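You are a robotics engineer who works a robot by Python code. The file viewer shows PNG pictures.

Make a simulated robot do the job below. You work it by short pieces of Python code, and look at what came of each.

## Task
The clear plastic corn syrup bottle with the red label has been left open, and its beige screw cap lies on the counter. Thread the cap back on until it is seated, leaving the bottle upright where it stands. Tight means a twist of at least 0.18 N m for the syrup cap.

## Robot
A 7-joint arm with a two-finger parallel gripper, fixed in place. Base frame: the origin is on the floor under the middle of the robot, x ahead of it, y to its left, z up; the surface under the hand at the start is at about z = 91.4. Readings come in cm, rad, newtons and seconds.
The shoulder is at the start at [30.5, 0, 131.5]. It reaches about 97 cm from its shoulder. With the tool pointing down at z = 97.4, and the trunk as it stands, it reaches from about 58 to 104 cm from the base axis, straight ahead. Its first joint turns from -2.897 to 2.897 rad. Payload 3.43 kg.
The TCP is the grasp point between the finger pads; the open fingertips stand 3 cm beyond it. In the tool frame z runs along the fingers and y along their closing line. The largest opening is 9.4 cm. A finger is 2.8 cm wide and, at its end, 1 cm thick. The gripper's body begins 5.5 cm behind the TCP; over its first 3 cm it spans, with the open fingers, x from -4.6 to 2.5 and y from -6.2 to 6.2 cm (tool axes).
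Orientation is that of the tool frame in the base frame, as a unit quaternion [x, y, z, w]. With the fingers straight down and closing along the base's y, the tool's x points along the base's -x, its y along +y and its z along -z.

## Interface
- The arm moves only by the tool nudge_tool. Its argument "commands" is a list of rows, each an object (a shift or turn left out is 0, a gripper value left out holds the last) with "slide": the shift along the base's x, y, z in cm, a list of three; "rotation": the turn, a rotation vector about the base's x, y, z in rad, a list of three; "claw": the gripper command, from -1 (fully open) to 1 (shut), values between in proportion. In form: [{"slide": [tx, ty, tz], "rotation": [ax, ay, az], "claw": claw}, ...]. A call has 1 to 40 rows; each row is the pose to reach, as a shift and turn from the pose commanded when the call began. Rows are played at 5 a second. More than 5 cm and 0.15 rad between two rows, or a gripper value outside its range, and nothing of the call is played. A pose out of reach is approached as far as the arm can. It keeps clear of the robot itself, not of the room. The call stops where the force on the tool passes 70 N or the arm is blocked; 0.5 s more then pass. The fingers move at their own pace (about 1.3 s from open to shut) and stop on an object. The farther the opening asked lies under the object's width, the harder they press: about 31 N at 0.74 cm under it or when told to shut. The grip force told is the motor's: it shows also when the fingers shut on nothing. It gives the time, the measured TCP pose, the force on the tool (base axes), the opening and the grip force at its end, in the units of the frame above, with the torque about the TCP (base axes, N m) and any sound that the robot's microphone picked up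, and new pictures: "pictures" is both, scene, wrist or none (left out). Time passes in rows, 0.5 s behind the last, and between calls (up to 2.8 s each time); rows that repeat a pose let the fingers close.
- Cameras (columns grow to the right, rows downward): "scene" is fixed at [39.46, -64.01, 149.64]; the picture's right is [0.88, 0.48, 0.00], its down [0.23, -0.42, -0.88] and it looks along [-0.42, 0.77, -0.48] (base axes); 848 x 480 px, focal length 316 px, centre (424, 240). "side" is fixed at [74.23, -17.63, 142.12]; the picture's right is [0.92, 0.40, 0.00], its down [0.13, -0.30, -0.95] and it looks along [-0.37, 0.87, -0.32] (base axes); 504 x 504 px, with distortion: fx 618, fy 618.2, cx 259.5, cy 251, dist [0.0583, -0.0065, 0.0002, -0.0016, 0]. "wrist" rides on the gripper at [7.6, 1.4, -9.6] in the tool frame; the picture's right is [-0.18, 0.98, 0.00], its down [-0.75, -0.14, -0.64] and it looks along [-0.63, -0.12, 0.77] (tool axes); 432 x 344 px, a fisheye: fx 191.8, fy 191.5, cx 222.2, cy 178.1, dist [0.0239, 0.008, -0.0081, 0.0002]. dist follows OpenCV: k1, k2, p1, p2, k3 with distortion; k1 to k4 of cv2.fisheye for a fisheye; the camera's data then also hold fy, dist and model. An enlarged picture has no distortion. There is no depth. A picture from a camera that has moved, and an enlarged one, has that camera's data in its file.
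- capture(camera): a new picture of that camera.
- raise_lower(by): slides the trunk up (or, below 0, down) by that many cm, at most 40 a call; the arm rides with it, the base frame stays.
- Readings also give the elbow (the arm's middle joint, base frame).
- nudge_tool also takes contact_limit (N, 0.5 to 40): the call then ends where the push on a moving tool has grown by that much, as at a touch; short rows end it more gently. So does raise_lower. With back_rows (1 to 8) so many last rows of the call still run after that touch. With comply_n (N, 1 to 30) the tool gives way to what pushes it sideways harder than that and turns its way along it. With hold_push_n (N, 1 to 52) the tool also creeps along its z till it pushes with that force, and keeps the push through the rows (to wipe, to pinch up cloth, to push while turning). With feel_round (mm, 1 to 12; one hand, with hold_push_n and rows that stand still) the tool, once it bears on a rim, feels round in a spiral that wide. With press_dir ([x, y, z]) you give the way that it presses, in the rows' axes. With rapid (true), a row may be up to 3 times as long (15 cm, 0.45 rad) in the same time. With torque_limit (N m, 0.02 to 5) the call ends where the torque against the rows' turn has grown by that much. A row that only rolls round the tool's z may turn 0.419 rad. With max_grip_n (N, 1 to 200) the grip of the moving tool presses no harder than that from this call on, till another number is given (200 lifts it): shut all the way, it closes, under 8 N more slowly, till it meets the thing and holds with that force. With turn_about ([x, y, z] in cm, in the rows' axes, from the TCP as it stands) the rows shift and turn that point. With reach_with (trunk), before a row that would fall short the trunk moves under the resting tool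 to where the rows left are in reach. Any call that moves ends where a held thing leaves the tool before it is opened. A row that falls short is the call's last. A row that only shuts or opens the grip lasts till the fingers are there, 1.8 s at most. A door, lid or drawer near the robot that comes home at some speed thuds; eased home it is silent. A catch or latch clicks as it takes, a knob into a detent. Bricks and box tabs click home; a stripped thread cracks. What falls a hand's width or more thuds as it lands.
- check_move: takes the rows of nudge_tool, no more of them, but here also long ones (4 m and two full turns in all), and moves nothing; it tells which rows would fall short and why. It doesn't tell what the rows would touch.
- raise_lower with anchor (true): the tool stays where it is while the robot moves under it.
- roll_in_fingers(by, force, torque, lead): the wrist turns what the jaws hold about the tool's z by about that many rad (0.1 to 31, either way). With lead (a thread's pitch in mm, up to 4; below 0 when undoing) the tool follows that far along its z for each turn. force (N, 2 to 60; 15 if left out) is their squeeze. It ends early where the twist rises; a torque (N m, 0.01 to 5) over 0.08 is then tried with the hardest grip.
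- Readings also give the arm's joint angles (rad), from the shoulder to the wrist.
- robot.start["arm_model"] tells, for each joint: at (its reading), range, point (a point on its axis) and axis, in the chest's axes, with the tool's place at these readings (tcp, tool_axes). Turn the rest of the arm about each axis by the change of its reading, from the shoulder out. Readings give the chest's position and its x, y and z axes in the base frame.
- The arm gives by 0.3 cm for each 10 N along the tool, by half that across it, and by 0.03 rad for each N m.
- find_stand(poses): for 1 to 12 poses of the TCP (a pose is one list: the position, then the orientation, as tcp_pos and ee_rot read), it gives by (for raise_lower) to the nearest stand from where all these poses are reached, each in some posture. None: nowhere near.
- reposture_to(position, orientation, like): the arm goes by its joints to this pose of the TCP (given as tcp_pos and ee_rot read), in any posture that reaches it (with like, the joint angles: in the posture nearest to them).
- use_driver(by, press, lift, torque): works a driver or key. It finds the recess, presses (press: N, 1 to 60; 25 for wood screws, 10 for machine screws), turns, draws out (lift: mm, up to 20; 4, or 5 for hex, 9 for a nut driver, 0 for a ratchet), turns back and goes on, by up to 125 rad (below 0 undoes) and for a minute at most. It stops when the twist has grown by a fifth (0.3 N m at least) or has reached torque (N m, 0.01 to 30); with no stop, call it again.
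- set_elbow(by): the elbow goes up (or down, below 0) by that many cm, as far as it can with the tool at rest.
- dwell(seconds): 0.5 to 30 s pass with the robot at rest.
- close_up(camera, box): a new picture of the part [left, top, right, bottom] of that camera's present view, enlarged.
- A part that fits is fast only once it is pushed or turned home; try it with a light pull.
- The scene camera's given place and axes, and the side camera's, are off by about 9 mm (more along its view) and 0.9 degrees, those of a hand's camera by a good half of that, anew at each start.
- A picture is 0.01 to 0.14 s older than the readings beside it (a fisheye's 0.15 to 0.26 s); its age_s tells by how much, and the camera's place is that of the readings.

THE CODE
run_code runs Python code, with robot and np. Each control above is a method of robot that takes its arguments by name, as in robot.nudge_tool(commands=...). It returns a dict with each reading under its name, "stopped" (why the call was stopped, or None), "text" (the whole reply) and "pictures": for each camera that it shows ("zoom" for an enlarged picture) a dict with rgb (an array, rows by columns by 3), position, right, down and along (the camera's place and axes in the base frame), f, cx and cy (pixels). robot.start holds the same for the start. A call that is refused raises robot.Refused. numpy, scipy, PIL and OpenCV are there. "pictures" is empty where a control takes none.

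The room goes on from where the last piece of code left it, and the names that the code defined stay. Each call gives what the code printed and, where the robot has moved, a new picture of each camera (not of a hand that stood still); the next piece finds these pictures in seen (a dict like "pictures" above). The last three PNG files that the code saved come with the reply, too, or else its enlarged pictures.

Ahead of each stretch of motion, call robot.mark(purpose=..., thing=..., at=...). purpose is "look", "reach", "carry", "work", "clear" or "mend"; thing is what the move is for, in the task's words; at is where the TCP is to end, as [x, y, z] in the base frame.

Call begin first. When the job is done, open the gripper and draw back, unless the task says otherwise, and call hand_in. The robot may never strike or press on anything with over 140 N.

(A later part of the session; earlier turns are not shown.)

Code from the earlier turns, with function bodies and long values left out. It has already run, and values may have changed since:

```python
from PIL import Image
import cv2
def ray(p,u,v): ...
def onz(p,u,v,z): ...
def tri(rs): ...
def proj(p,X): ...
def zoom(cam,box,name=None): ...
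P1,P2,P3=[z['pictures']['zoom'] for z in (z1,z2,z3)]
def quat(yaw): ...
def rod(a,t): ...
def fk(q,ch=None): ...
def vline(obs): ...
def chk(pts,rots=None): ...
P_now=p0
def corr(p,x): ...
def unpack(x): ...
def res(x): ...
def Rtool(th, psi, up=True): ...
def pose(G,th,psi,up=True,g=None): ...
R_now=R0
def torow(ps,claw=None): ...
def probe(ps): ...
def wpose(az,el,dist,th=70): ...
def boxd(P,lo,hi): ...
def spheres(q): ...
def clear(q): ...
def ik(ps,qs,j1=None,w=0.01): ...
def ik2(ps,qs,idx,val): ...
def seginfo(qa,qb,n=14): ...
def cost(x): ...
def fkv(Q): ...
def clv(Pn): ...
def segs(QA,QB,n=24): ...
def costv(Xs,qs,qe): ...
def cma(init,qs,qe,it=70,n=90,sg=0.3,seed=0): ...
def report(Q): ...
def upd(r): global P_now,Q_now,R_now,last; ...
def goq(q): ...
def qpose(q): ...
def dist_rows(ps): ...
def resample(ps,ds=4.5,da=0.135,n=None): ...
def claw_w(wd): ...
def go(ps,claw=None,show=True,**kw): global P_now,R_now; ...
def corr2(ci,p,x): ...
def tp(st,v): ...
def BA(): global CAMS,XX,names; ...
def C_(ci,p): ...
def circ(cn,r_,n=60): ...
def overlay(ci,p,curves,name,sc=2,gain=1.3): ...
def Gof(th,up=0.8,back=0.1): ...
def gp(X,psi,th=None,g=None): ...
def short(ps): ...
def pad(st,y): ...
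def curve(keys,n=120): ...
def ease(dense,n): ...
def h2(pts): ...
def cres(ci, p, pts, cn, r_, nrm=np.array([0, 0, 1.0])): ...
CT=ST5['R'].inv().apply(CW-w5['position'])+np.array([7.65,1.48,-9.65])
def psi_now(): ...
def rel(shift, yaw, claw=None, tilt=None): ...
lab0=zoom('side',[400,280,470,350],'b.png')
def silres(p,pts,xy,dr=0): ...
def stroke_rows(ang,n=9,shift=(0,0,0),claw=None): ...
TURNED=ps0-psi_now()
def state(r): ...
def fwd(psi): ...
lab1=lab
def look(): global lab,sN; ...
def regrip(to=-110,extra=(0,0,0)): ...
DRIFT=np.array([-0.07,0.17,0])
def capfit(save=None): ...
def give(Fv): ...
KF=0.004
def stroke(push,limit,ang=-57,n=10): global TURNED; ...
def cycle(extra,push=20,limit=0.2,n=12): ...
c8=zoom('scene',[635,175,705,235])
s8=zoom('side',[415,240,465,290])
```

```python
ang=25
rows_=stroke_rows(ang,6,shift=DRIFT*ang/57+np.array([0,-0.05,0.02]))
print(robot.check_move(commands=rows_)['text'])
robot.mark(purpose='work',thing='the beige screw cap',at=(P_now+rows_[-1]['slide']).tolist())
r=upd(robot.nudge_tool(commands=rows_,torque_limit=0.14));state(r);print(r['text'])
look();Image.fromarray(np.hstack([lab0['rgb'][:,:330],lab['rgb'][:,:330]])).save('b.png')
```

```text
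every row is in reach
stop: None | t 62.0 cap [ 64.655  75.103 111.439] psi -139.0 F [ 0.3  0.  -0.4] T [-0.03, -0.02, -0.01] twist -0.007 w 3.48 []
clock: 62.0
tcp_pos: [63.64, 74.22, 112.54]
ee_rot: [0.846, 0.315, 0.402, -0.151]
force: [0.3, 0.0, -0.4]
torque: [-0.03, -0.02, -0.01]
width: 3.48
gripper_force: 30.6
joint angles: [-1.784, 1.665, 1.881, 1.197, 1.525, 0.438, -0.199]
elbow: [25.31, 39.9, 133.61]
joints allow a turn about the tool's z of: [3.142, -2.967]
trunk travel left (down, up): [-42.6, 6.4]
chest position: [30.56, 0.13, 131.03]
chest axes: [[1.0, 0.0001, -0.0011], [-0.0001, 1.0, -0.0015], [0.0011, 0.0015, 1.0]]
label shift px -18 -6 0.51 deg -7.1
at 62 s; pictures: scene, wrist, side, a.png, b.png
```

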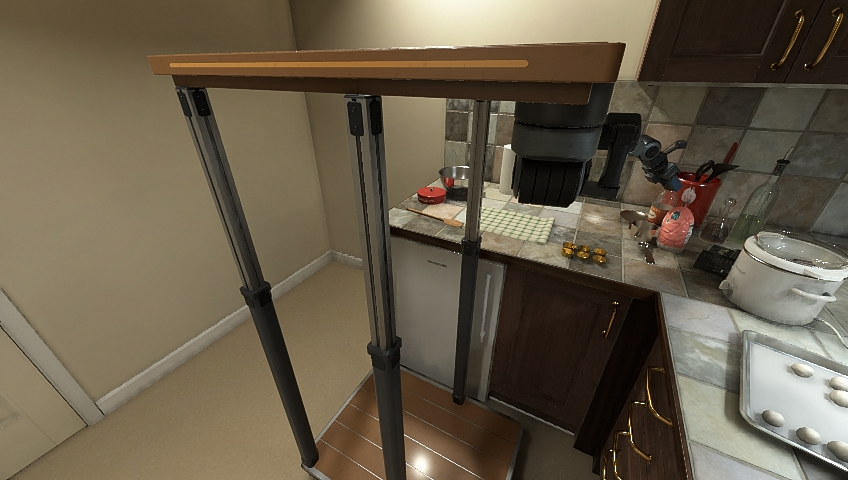

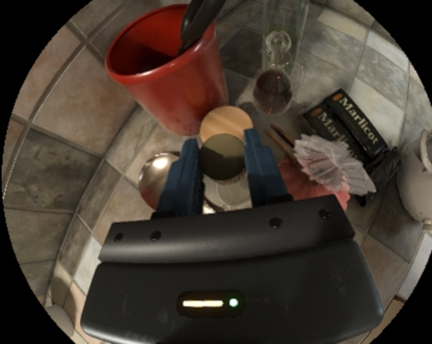

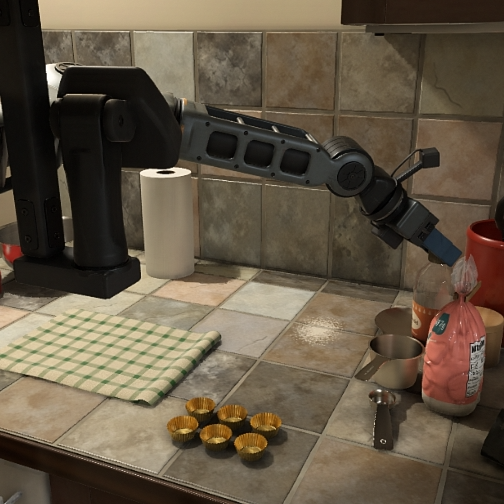

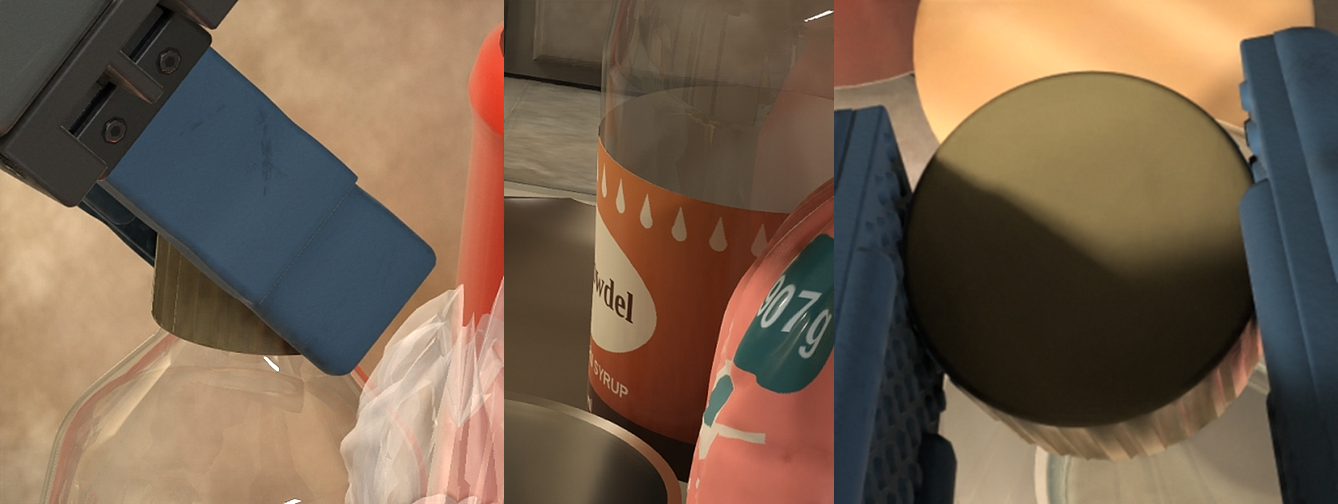

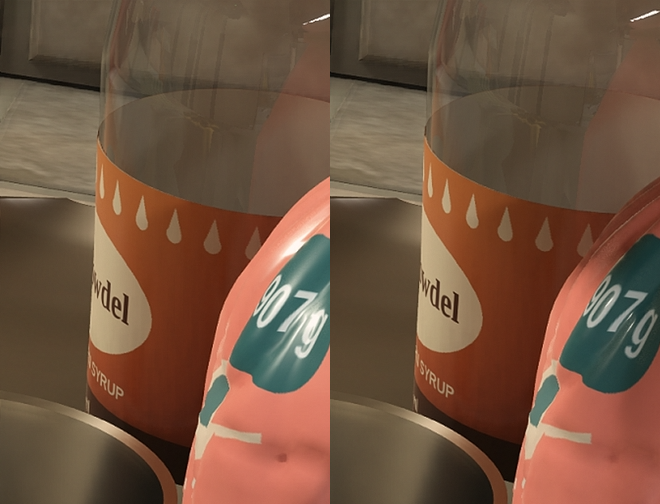

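```python
lab1=lab
def look():
    global sN,lab
    sN=zoom('side',[410,222,470,282]);lab=zoom('side',[400,280,470,350]);wN=zoom('wrist',[190,125,256,191])
    im=np.hstack([np.clip(sN['rgb']*1.7,0,255).astype(np.uint8),lab['rgb'][:,:330],cv2.resize(np.clip(wN['rgb']*1.5,0,255).astype(np.uint8),(504,504))])
    Image.fromarray(im).save('a.png');Image.fromarray(np.hstack([lab0['rgb'][:,:330],lab['rgb'][:,:330]])).save('b.png')
ang=-111-psi_now()
rows_=[{'claw':claw_w(4.5)}]+stroke_rows(ang,5,shift=DRIFT*ang/57+np.array([0,-0.02,0.55]));rows_.append(dict(rows_[-1],claw=1))
t=robot.check_move(commands=rows_)['text'];print(t)
if 'every' in t:
    robot.mark(purpose='work',thing='the beige screw cap',at=(P_now+rows_[-1]['slide']).tolist())
    r=upd(robot.nudge_tool(commands=rows_));state(r)
fo,uo=capfit();look()
s9=zoom('side',[415,240,465,290]);overlay(0,s9,[],'c.png',gain=1.7)
```

```text
every row is in reach
stop: None | t 65.5 cap [ 64.536  75.323 111.834] psi -110.8 F [ 1.3 -0.4  0.8] T [-0.01, -0.02, -0.06] twist -0.042 w 3.48 []
cap in grip: forward -0.03 side 0.00 up 0.02 score 2.17
at 65 s; pictures: scene, wrist, side, a.png, b.png, c.png
```

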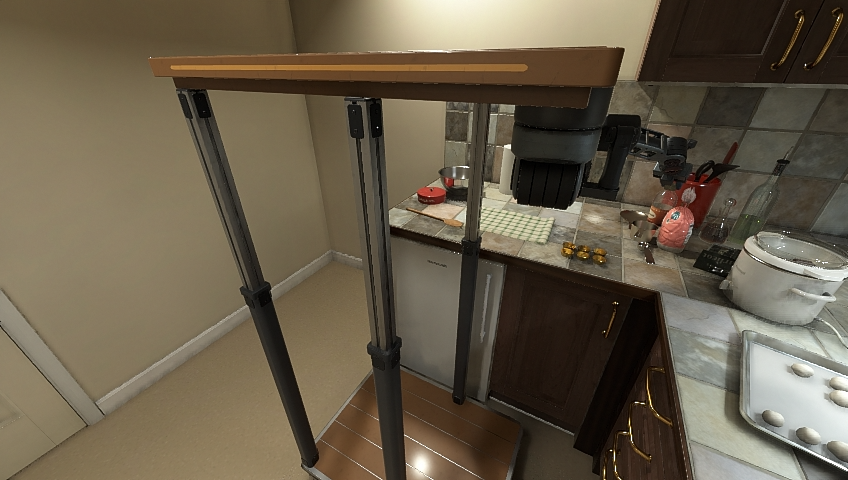

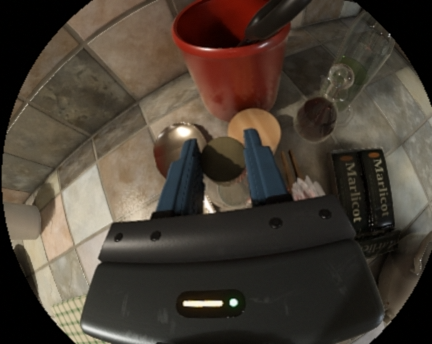

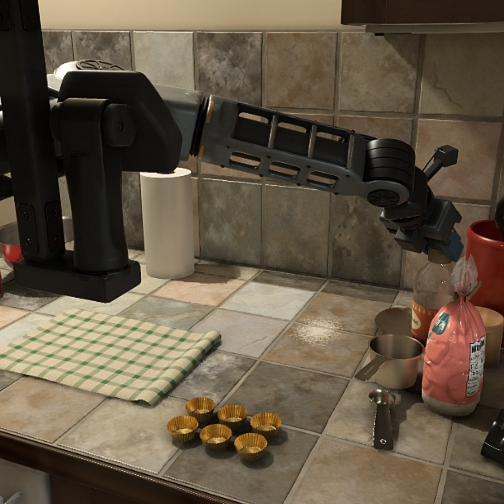

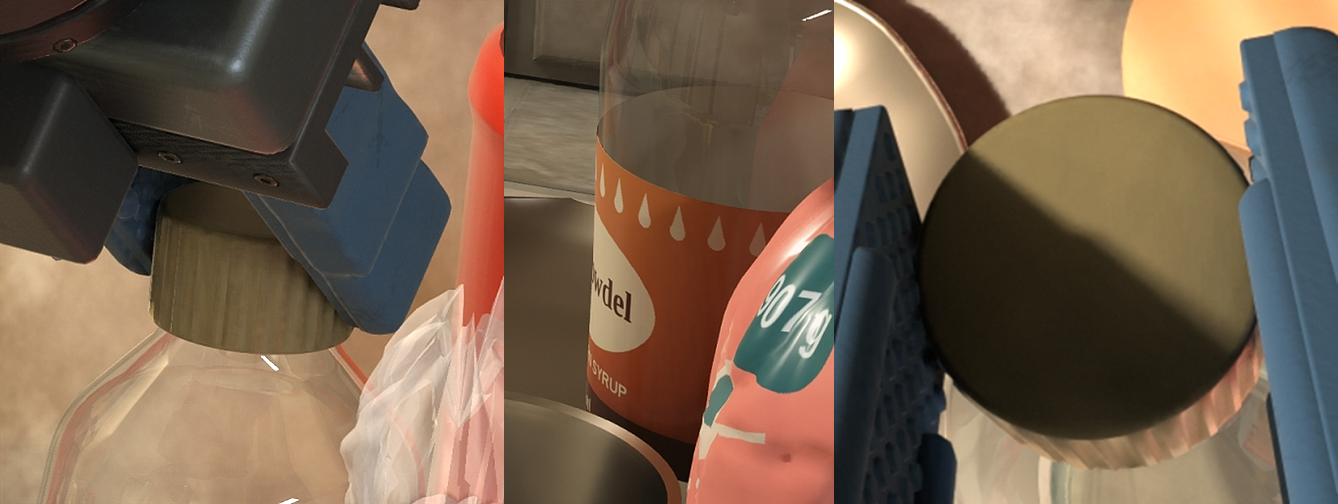

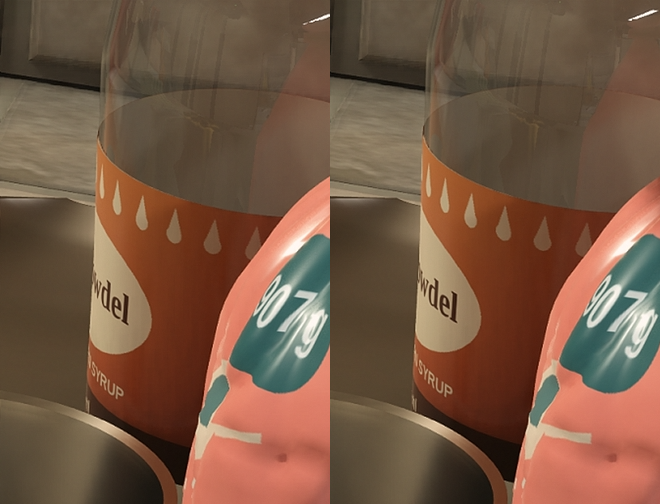

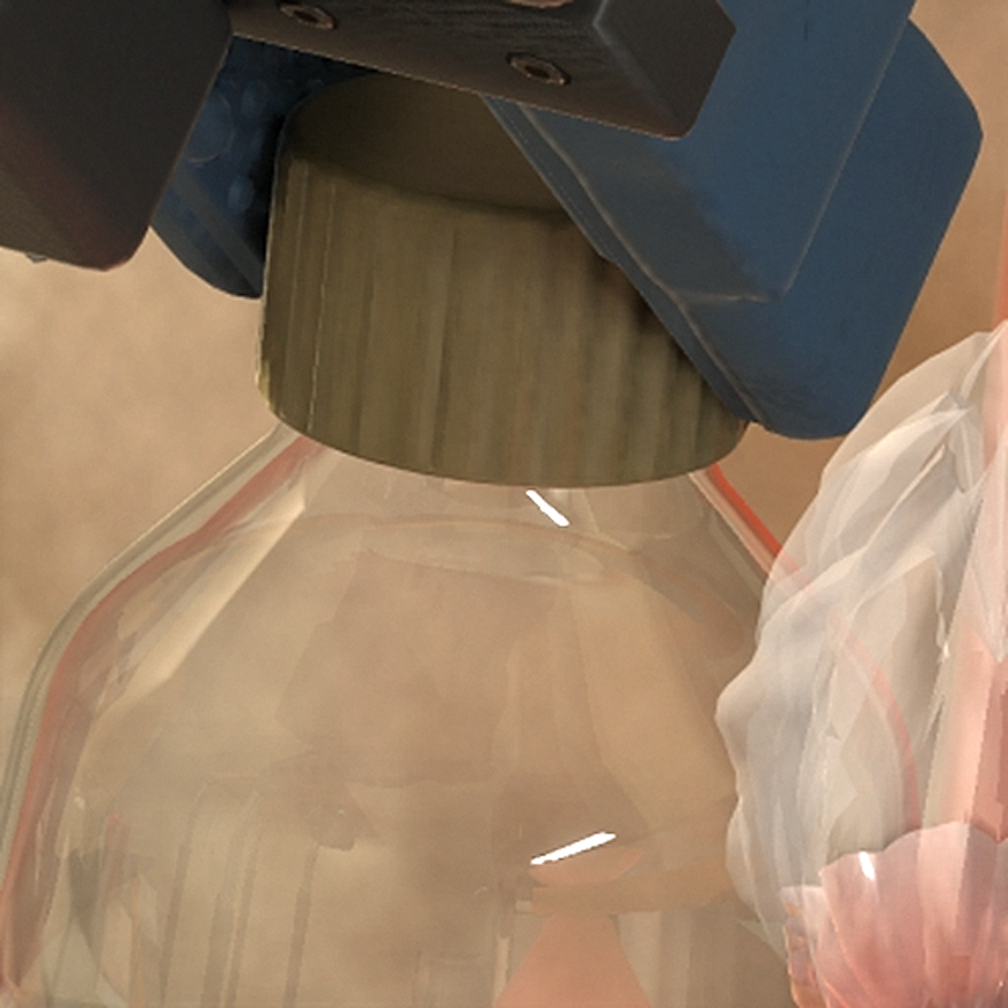

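```python
push=26;ps0=psi_now();k=KF*push;ang=-10;sh=np.array([0.04,-0.05,0])
rows_=[rel((k*fwd(ps0)+sh)*f_,0) for f_ in (.4,.7,.9,1)]+[rel(sh+k*fwd(ps0+ang*v)-DRIFT*v*ang/-57,ang*v) for v in np.linspace(0,1,7)[1:]]
rows_+=[rows_[-1]]*2
t=robot.check_move(commands=rows_)['text'];print(t)
if 'every' in t:
    robot.mark(purpose='work',thing='the beige screw cap',at=(P_now+rows_[-1]['slide']).tolist())
    r=upd(robot.nudge_tool(commands=rows_,hold_push_n=push,press_dir=[0,0,-1],torque_limit=0.4));state(r);print(r['text'])
fo,uo=capfit();look()
```

```text
every row is in reach
stop: None | t 69.2 cap [ 64.683  75.27  111.773] psi -120.1 F [-1.2 -1.3 26.4] T [0.13, 0.0, 0.28] twist 0.275 w 3.48 ['mean force: [-1.17, -0.92, 26.47]']
clock: 69.2
tcp_pos: [64.0, 74.09, 112.85]
ee_rot: [0.781, 0.446, 0.378, -0.22]
force: [-1.2, -1.3, 26.4]
mean force: [-1.17, -0.92, 26.47]
torque: [0.13, 0.0, 0.28]
width: 3.48
gripper_force: 31.4
joint angles: [-1.752, 1.672, 1.859, 1.295, 2.147, 0.639, -1.002]
elbow: [26.97, 40.12, 133.44]
joints allow a turn about the tool's z of: [0.698, -2.443]
trunk travel left (down, up): [-42.6, 6.4]
chest position: [30.59, 0.13, 130.72]
chest axes: [[1.0, 0.0, -0.0006], [0.0, 1.0, -0.0004], [0.0006, 0.0004, 1.0]]
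cap in grip: forward 0.06 side 0.01 up -0.10 score 2.18
at 69 s; pictures: scene, wrist, side, a.png, b.png
```

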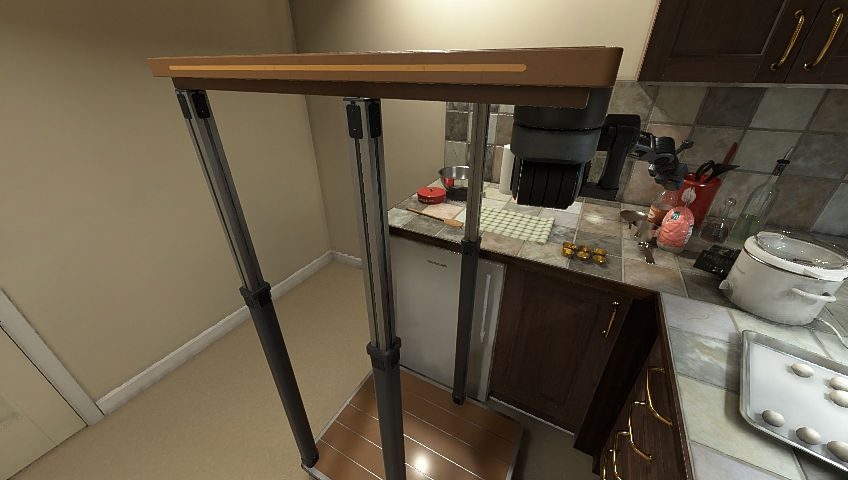

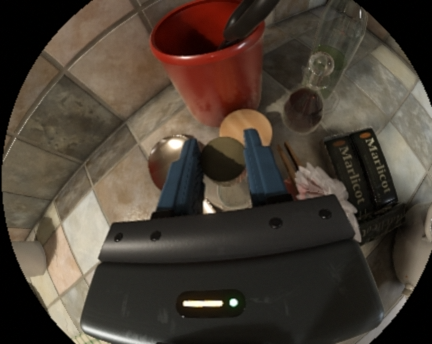

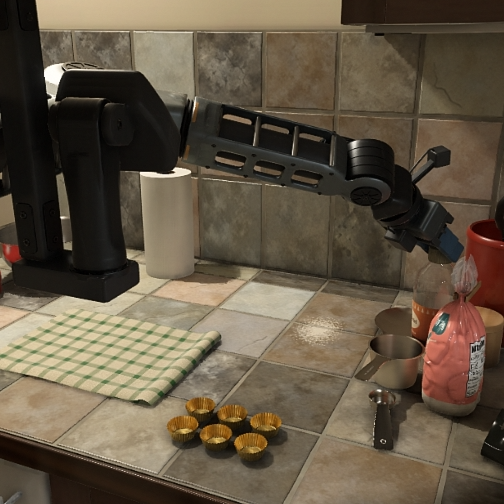

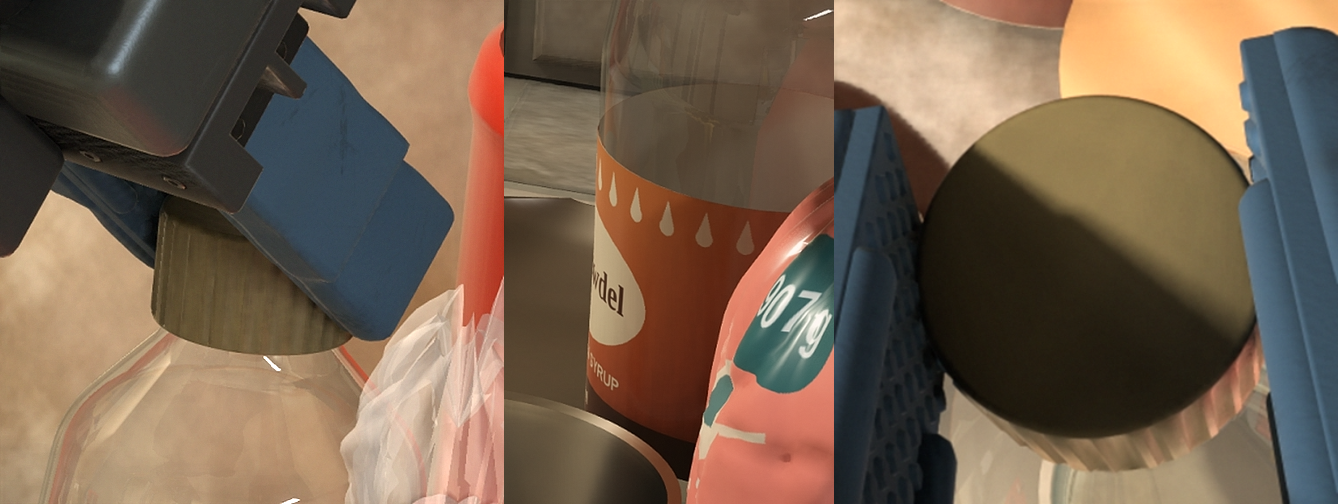

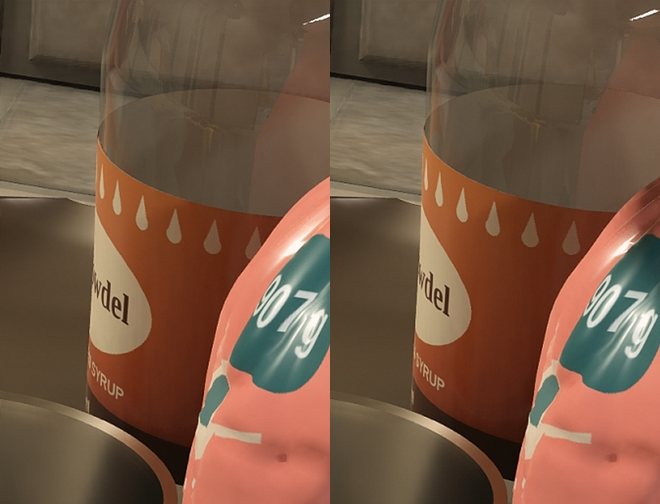

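```python
r=upd(robot.dwell(seconds=0.5));state(r)
s10=zoom('side',[415,240,465,290]);overlay(0,s10,[circ([64.45,75.2,109.65],1.8),circ([64.45,75.2,111.8],1.75)],'a.png',gain=1.7)
```

```text
stop: None | t 69.8 cap [ 64.692  75.265 111.773] psi -120.5 F [-1.5 -1.2 27.1] T [0.16, -0.02, 0.21] twist 0.201 w 3.48 ['mean force: [-1.33, -1.43, 26.67]']
at 70 s; pictures: scene, wrist, side, a.png
```

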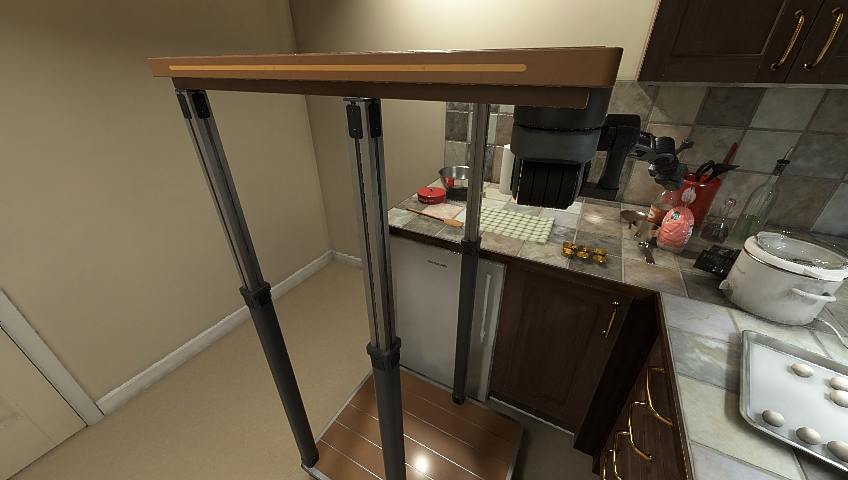

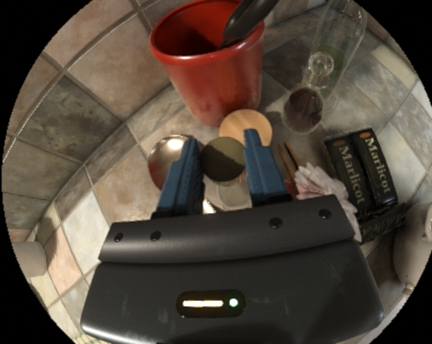

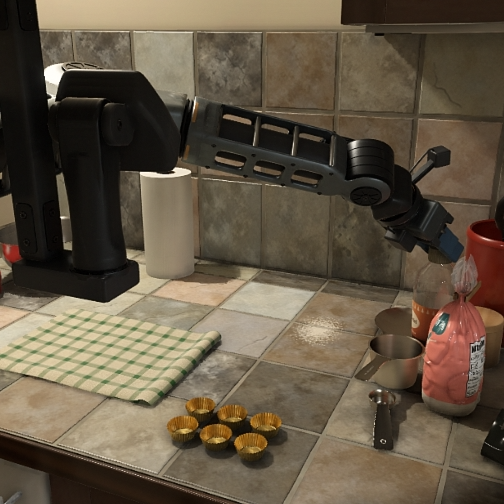

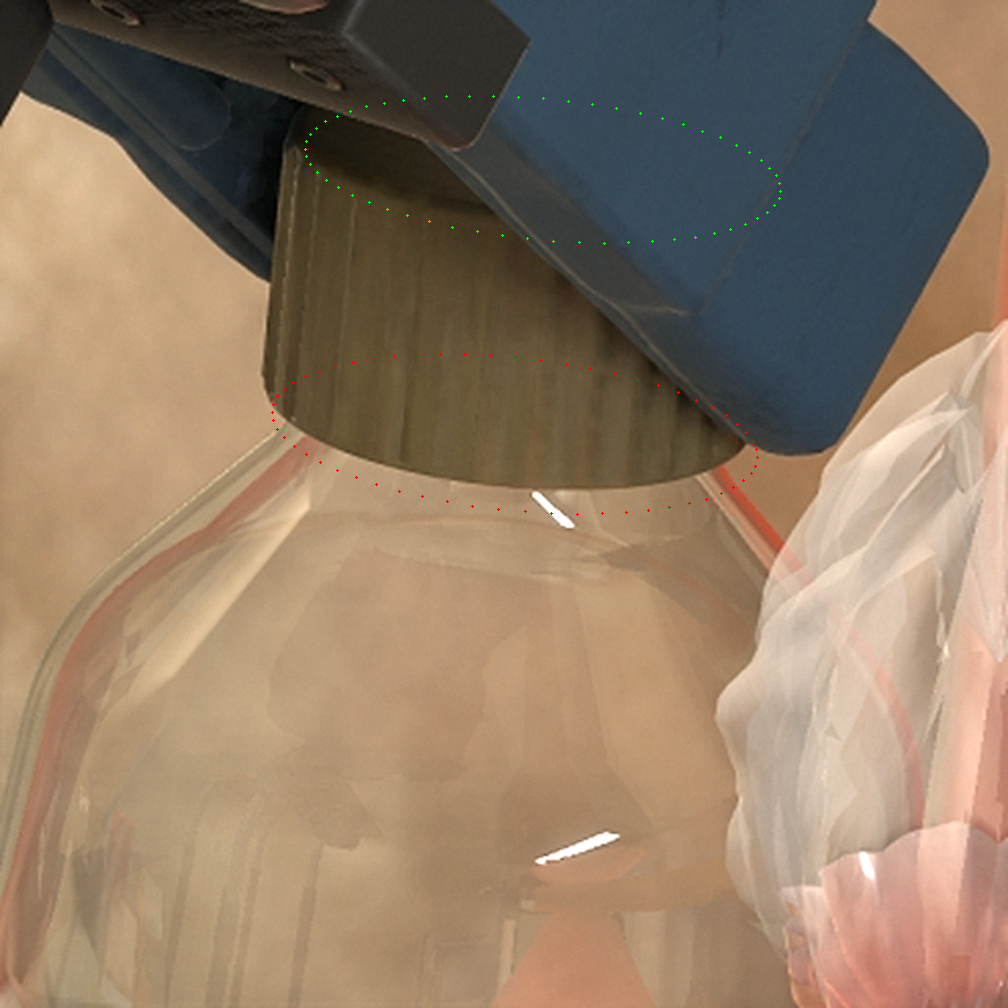

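```python
push=35;ps0=psi_now();ang=-7
rows_=[rel((0,0,0),0),rel((0,0,0),-0.3)]+[rel(-DRIFT*v*ang/-57,ang*v) for v in (.2,.4,.6,.8,1)]
t=robot.check_move(commands=rows_)['text'];print(t)
if 'every' in t:
    robot.mark(purpose='work',thing='the beige screw cap',at=(P_now+rows_[-1]['slide']).tolist())
    r=upd(robot.nudge_tool(commands=rows_,hold_push_n=push,press_dir=[0,0,-1],torque_limit=0.25));state(r);print(r['text'])
fo,uo=capfit();look()
```

```text
every row is in reach
stop: None | t 71.9 cap [ 64.743  75.285 111.808] psi -127.3 F [-0.9 -0.5 35.8] T [0.46, -0.21, 0.34] twist 0.334 w 3.48 []
clock: 71.9
tcp_pos: [63.91, 74.19, 112.87]
ee_rot: [0.804, 0.397, 0.396, -0.197]
force: [-0.9, -0.5, 35.8]
torque: [0.46, -0.21, 0.34]
width: 3.48
gripper_force: 31.2
joint angles: [-1.773, 1.67, 1.869, 1.274, 2.016, 0.525, -0.801]
elbow: [26.06, 40.03, 133.68]
joints allow a turn about the tool's z of: [1.047, -2.618]
trunk travel left (down, up): [-42.6, 6.4]
chest position: [30.57, 0.09, 130.73]
chest axes: [[1.0, 0.0, -0.0004], [0.0, 1.0, -0.0002], [0.0004, 0.0002, 1.0]]
cap in grip: forward -0.01 side -0.02 up 0.07 score 2.21
at 72 s; pictures: scene, wrist, side, a.png, b.png
```

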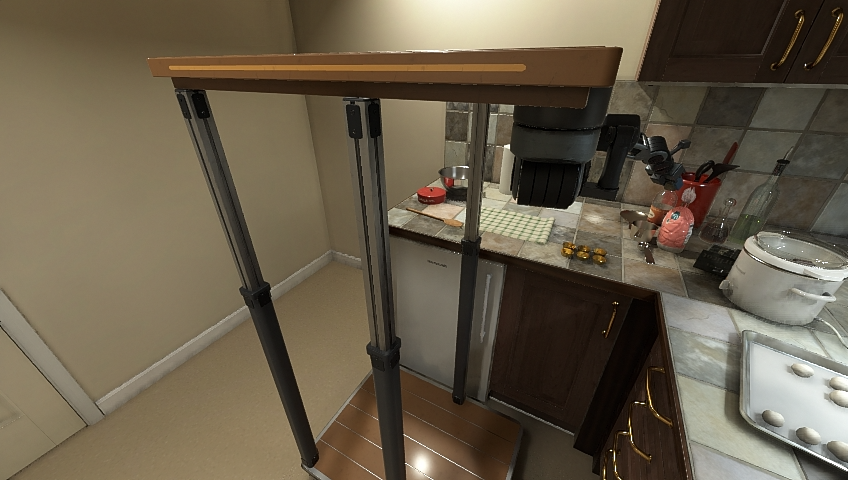

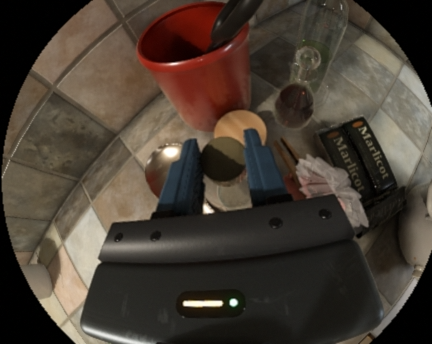

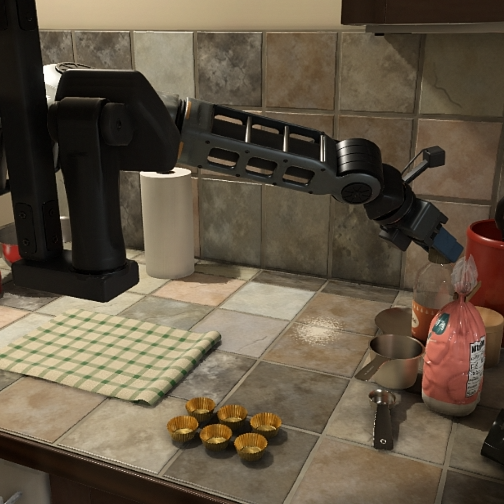

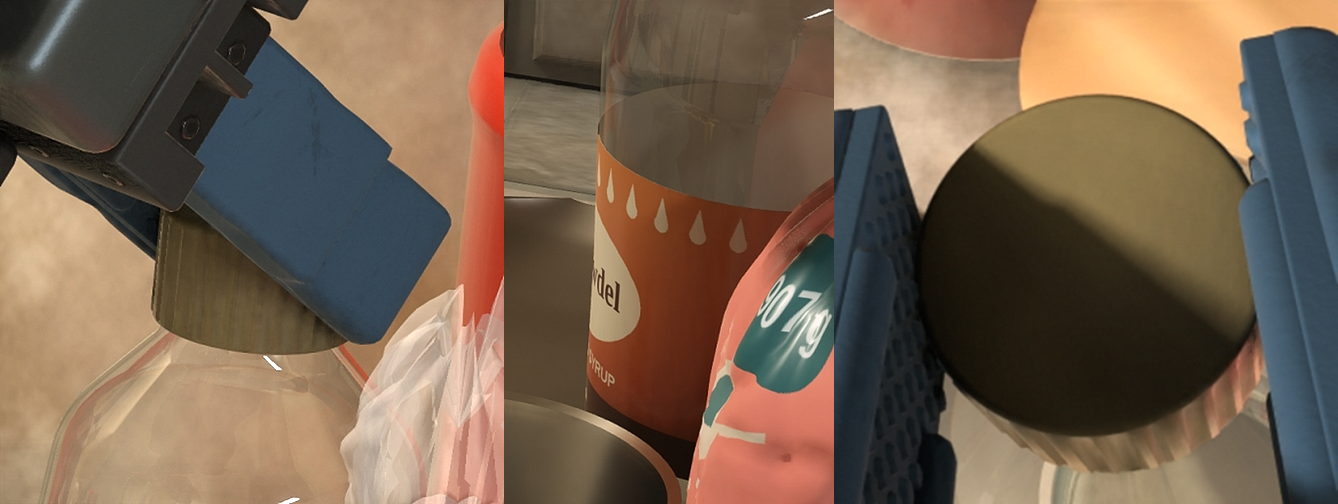

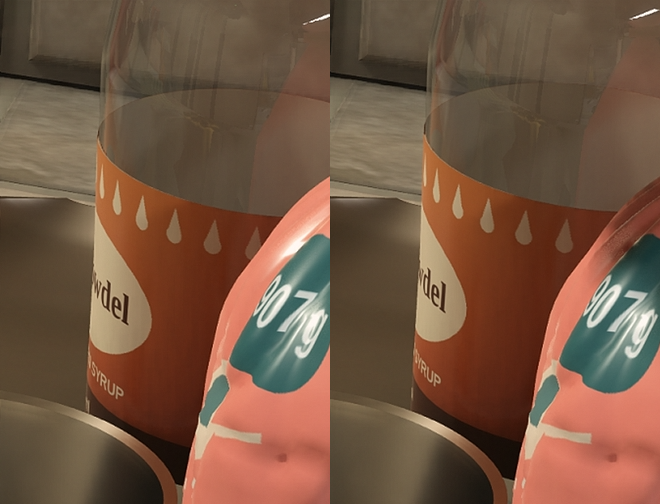

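```python
u=give(last['force']);b_=-fwd(psi_now());b2_=-fwd(-150);Z=np.array([0,0,1.]);print(u)
rows_=[rel(u*.55,0),rel(u,0),rel(u,0,claw_w(5.2))]
rows_+=[rel(u+b_*d1+b2_*d2+Z*dz,0,cl) for d1,d2,dz,cl in [(0.5,0,0.5,None),(1.7,0,1.6,None),(3.4,0.2,2.7,None),(4.8,1.5,3.4,claw_w(6.5)),(5.5,3.8,3.8,-1),(5.8,6.5,4,-1),(6,8.5,4,-1),(6,9.5,4,-1)]]
t=robot.check_move(commands=rows_)['text'];print(t)
if 'every' in t:
    robot.mark(purpose='clear',thing='the beige screw cap',at=(P_now+rows_[-1]['slide']).tolist())
    r=upd(robot.nudge_tool(commands=rows_));print(r['stopped']);print(r['text'])
e1=zoom('side',[350,230,504,384]);Image.fromarray(np.hstack([P1['rgb'],e1['rgb']])).save('a.png')
e2=zoom('scene',[610,150,750,290]);Image.fromarray(np.vstack([P3['rgb'],e2['rgb']])).save('b.png')
e3=zoom('side',[415,240,465,290]);overlay(0,e3,[],'c.png',sc=1,gain=1.7)
```

```text
[-0.176 -0.221  1.28 ]
every row is in reach
None
clock: 76.1
tcp_pos: [51.97, 64.45, 116.02]
ee_rot: [0.813, 0.395, 0.383, -0.189]
force: [0.5, 0.0, 0.4]
torque: [-0.03, 0.01, 0.0]
width: 9.41
gripper_force: 0.1
joint angles: [-2.135, 1.175, 1.241, 1.815, 2.286, 1.161, -0.456]
elbow: [13.49, 33.87, 116.65]
joints allow a turn about the tool's z of: [0.175, -3.316]
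trunk travel left (down, up): [-42.6, 6.4]
chest position: [30.67, 0.16, 131.01]
chest axes: [[1.0, -0.0001, -0.0009], [0.0001, 1.0, -0.0013], [0.0009, 0.0013, 1.0]]
at 76 s; pictures: scene, wrist, side, a.png, b.png, c.png
```

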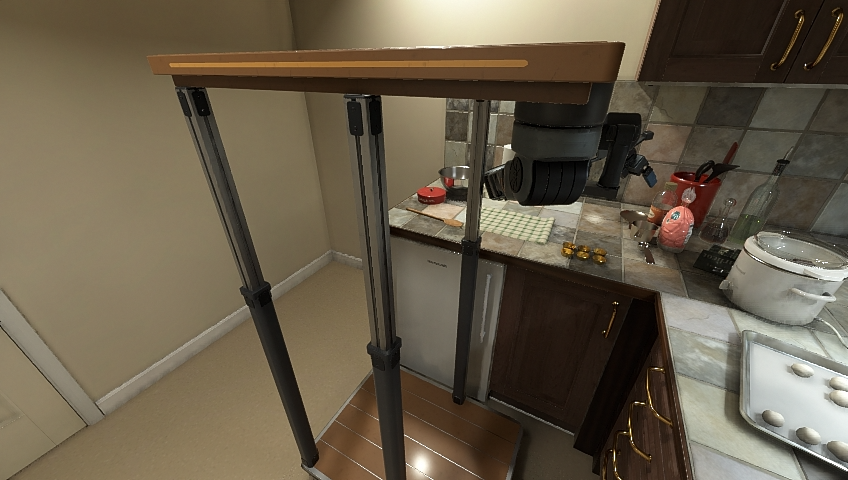

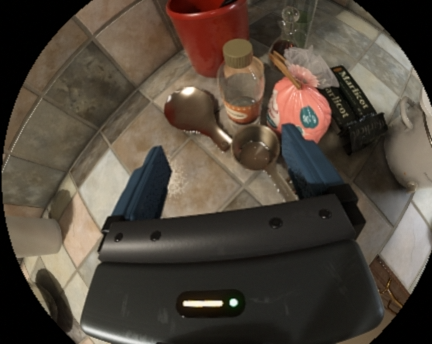

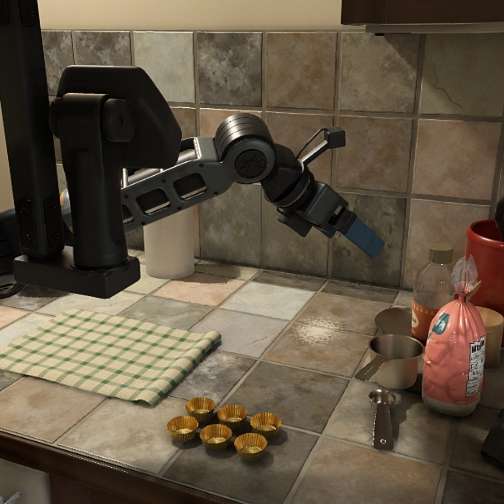

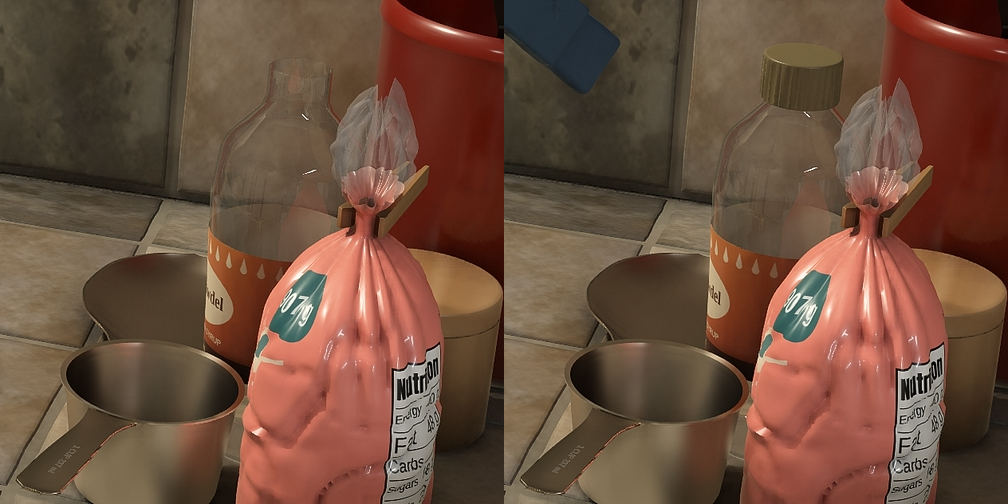

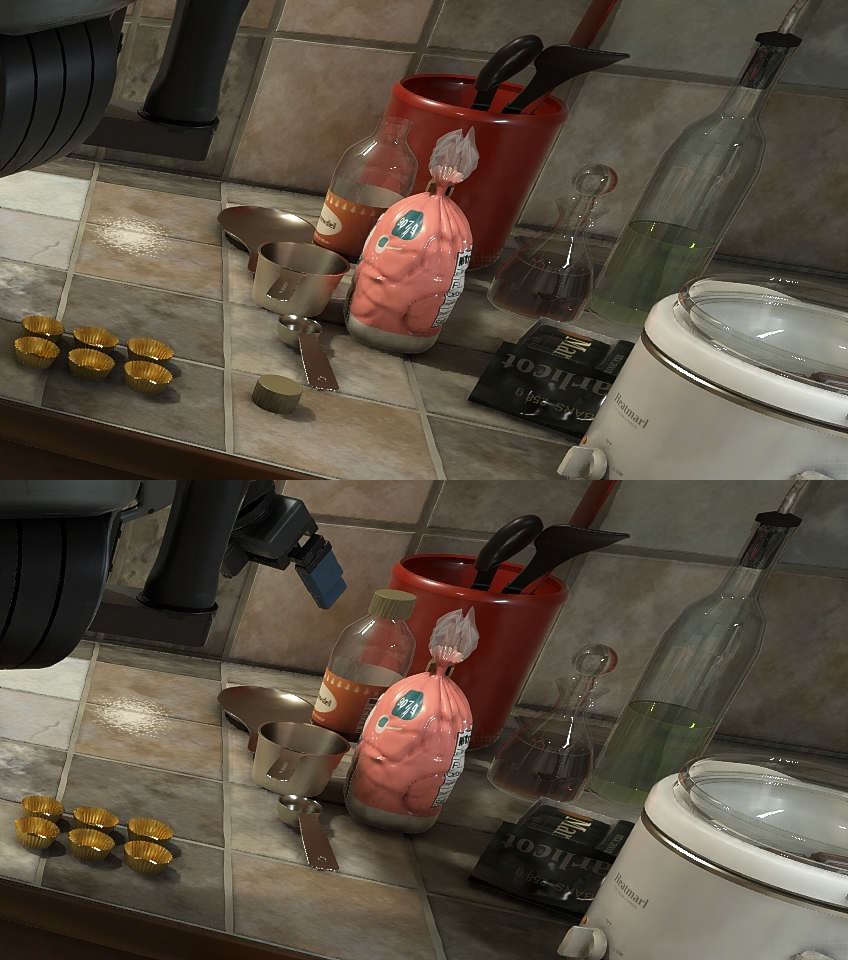

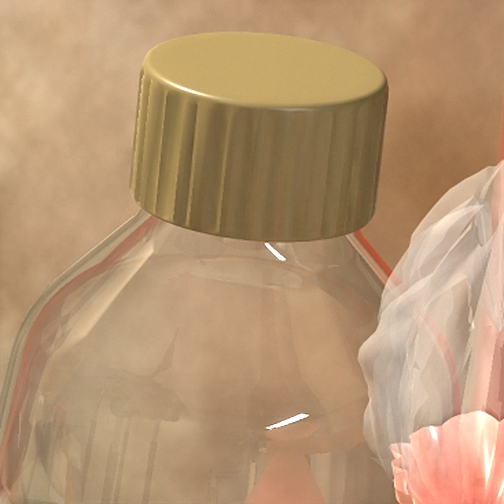

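Request:
hand_in()

```text
Handed in.
```

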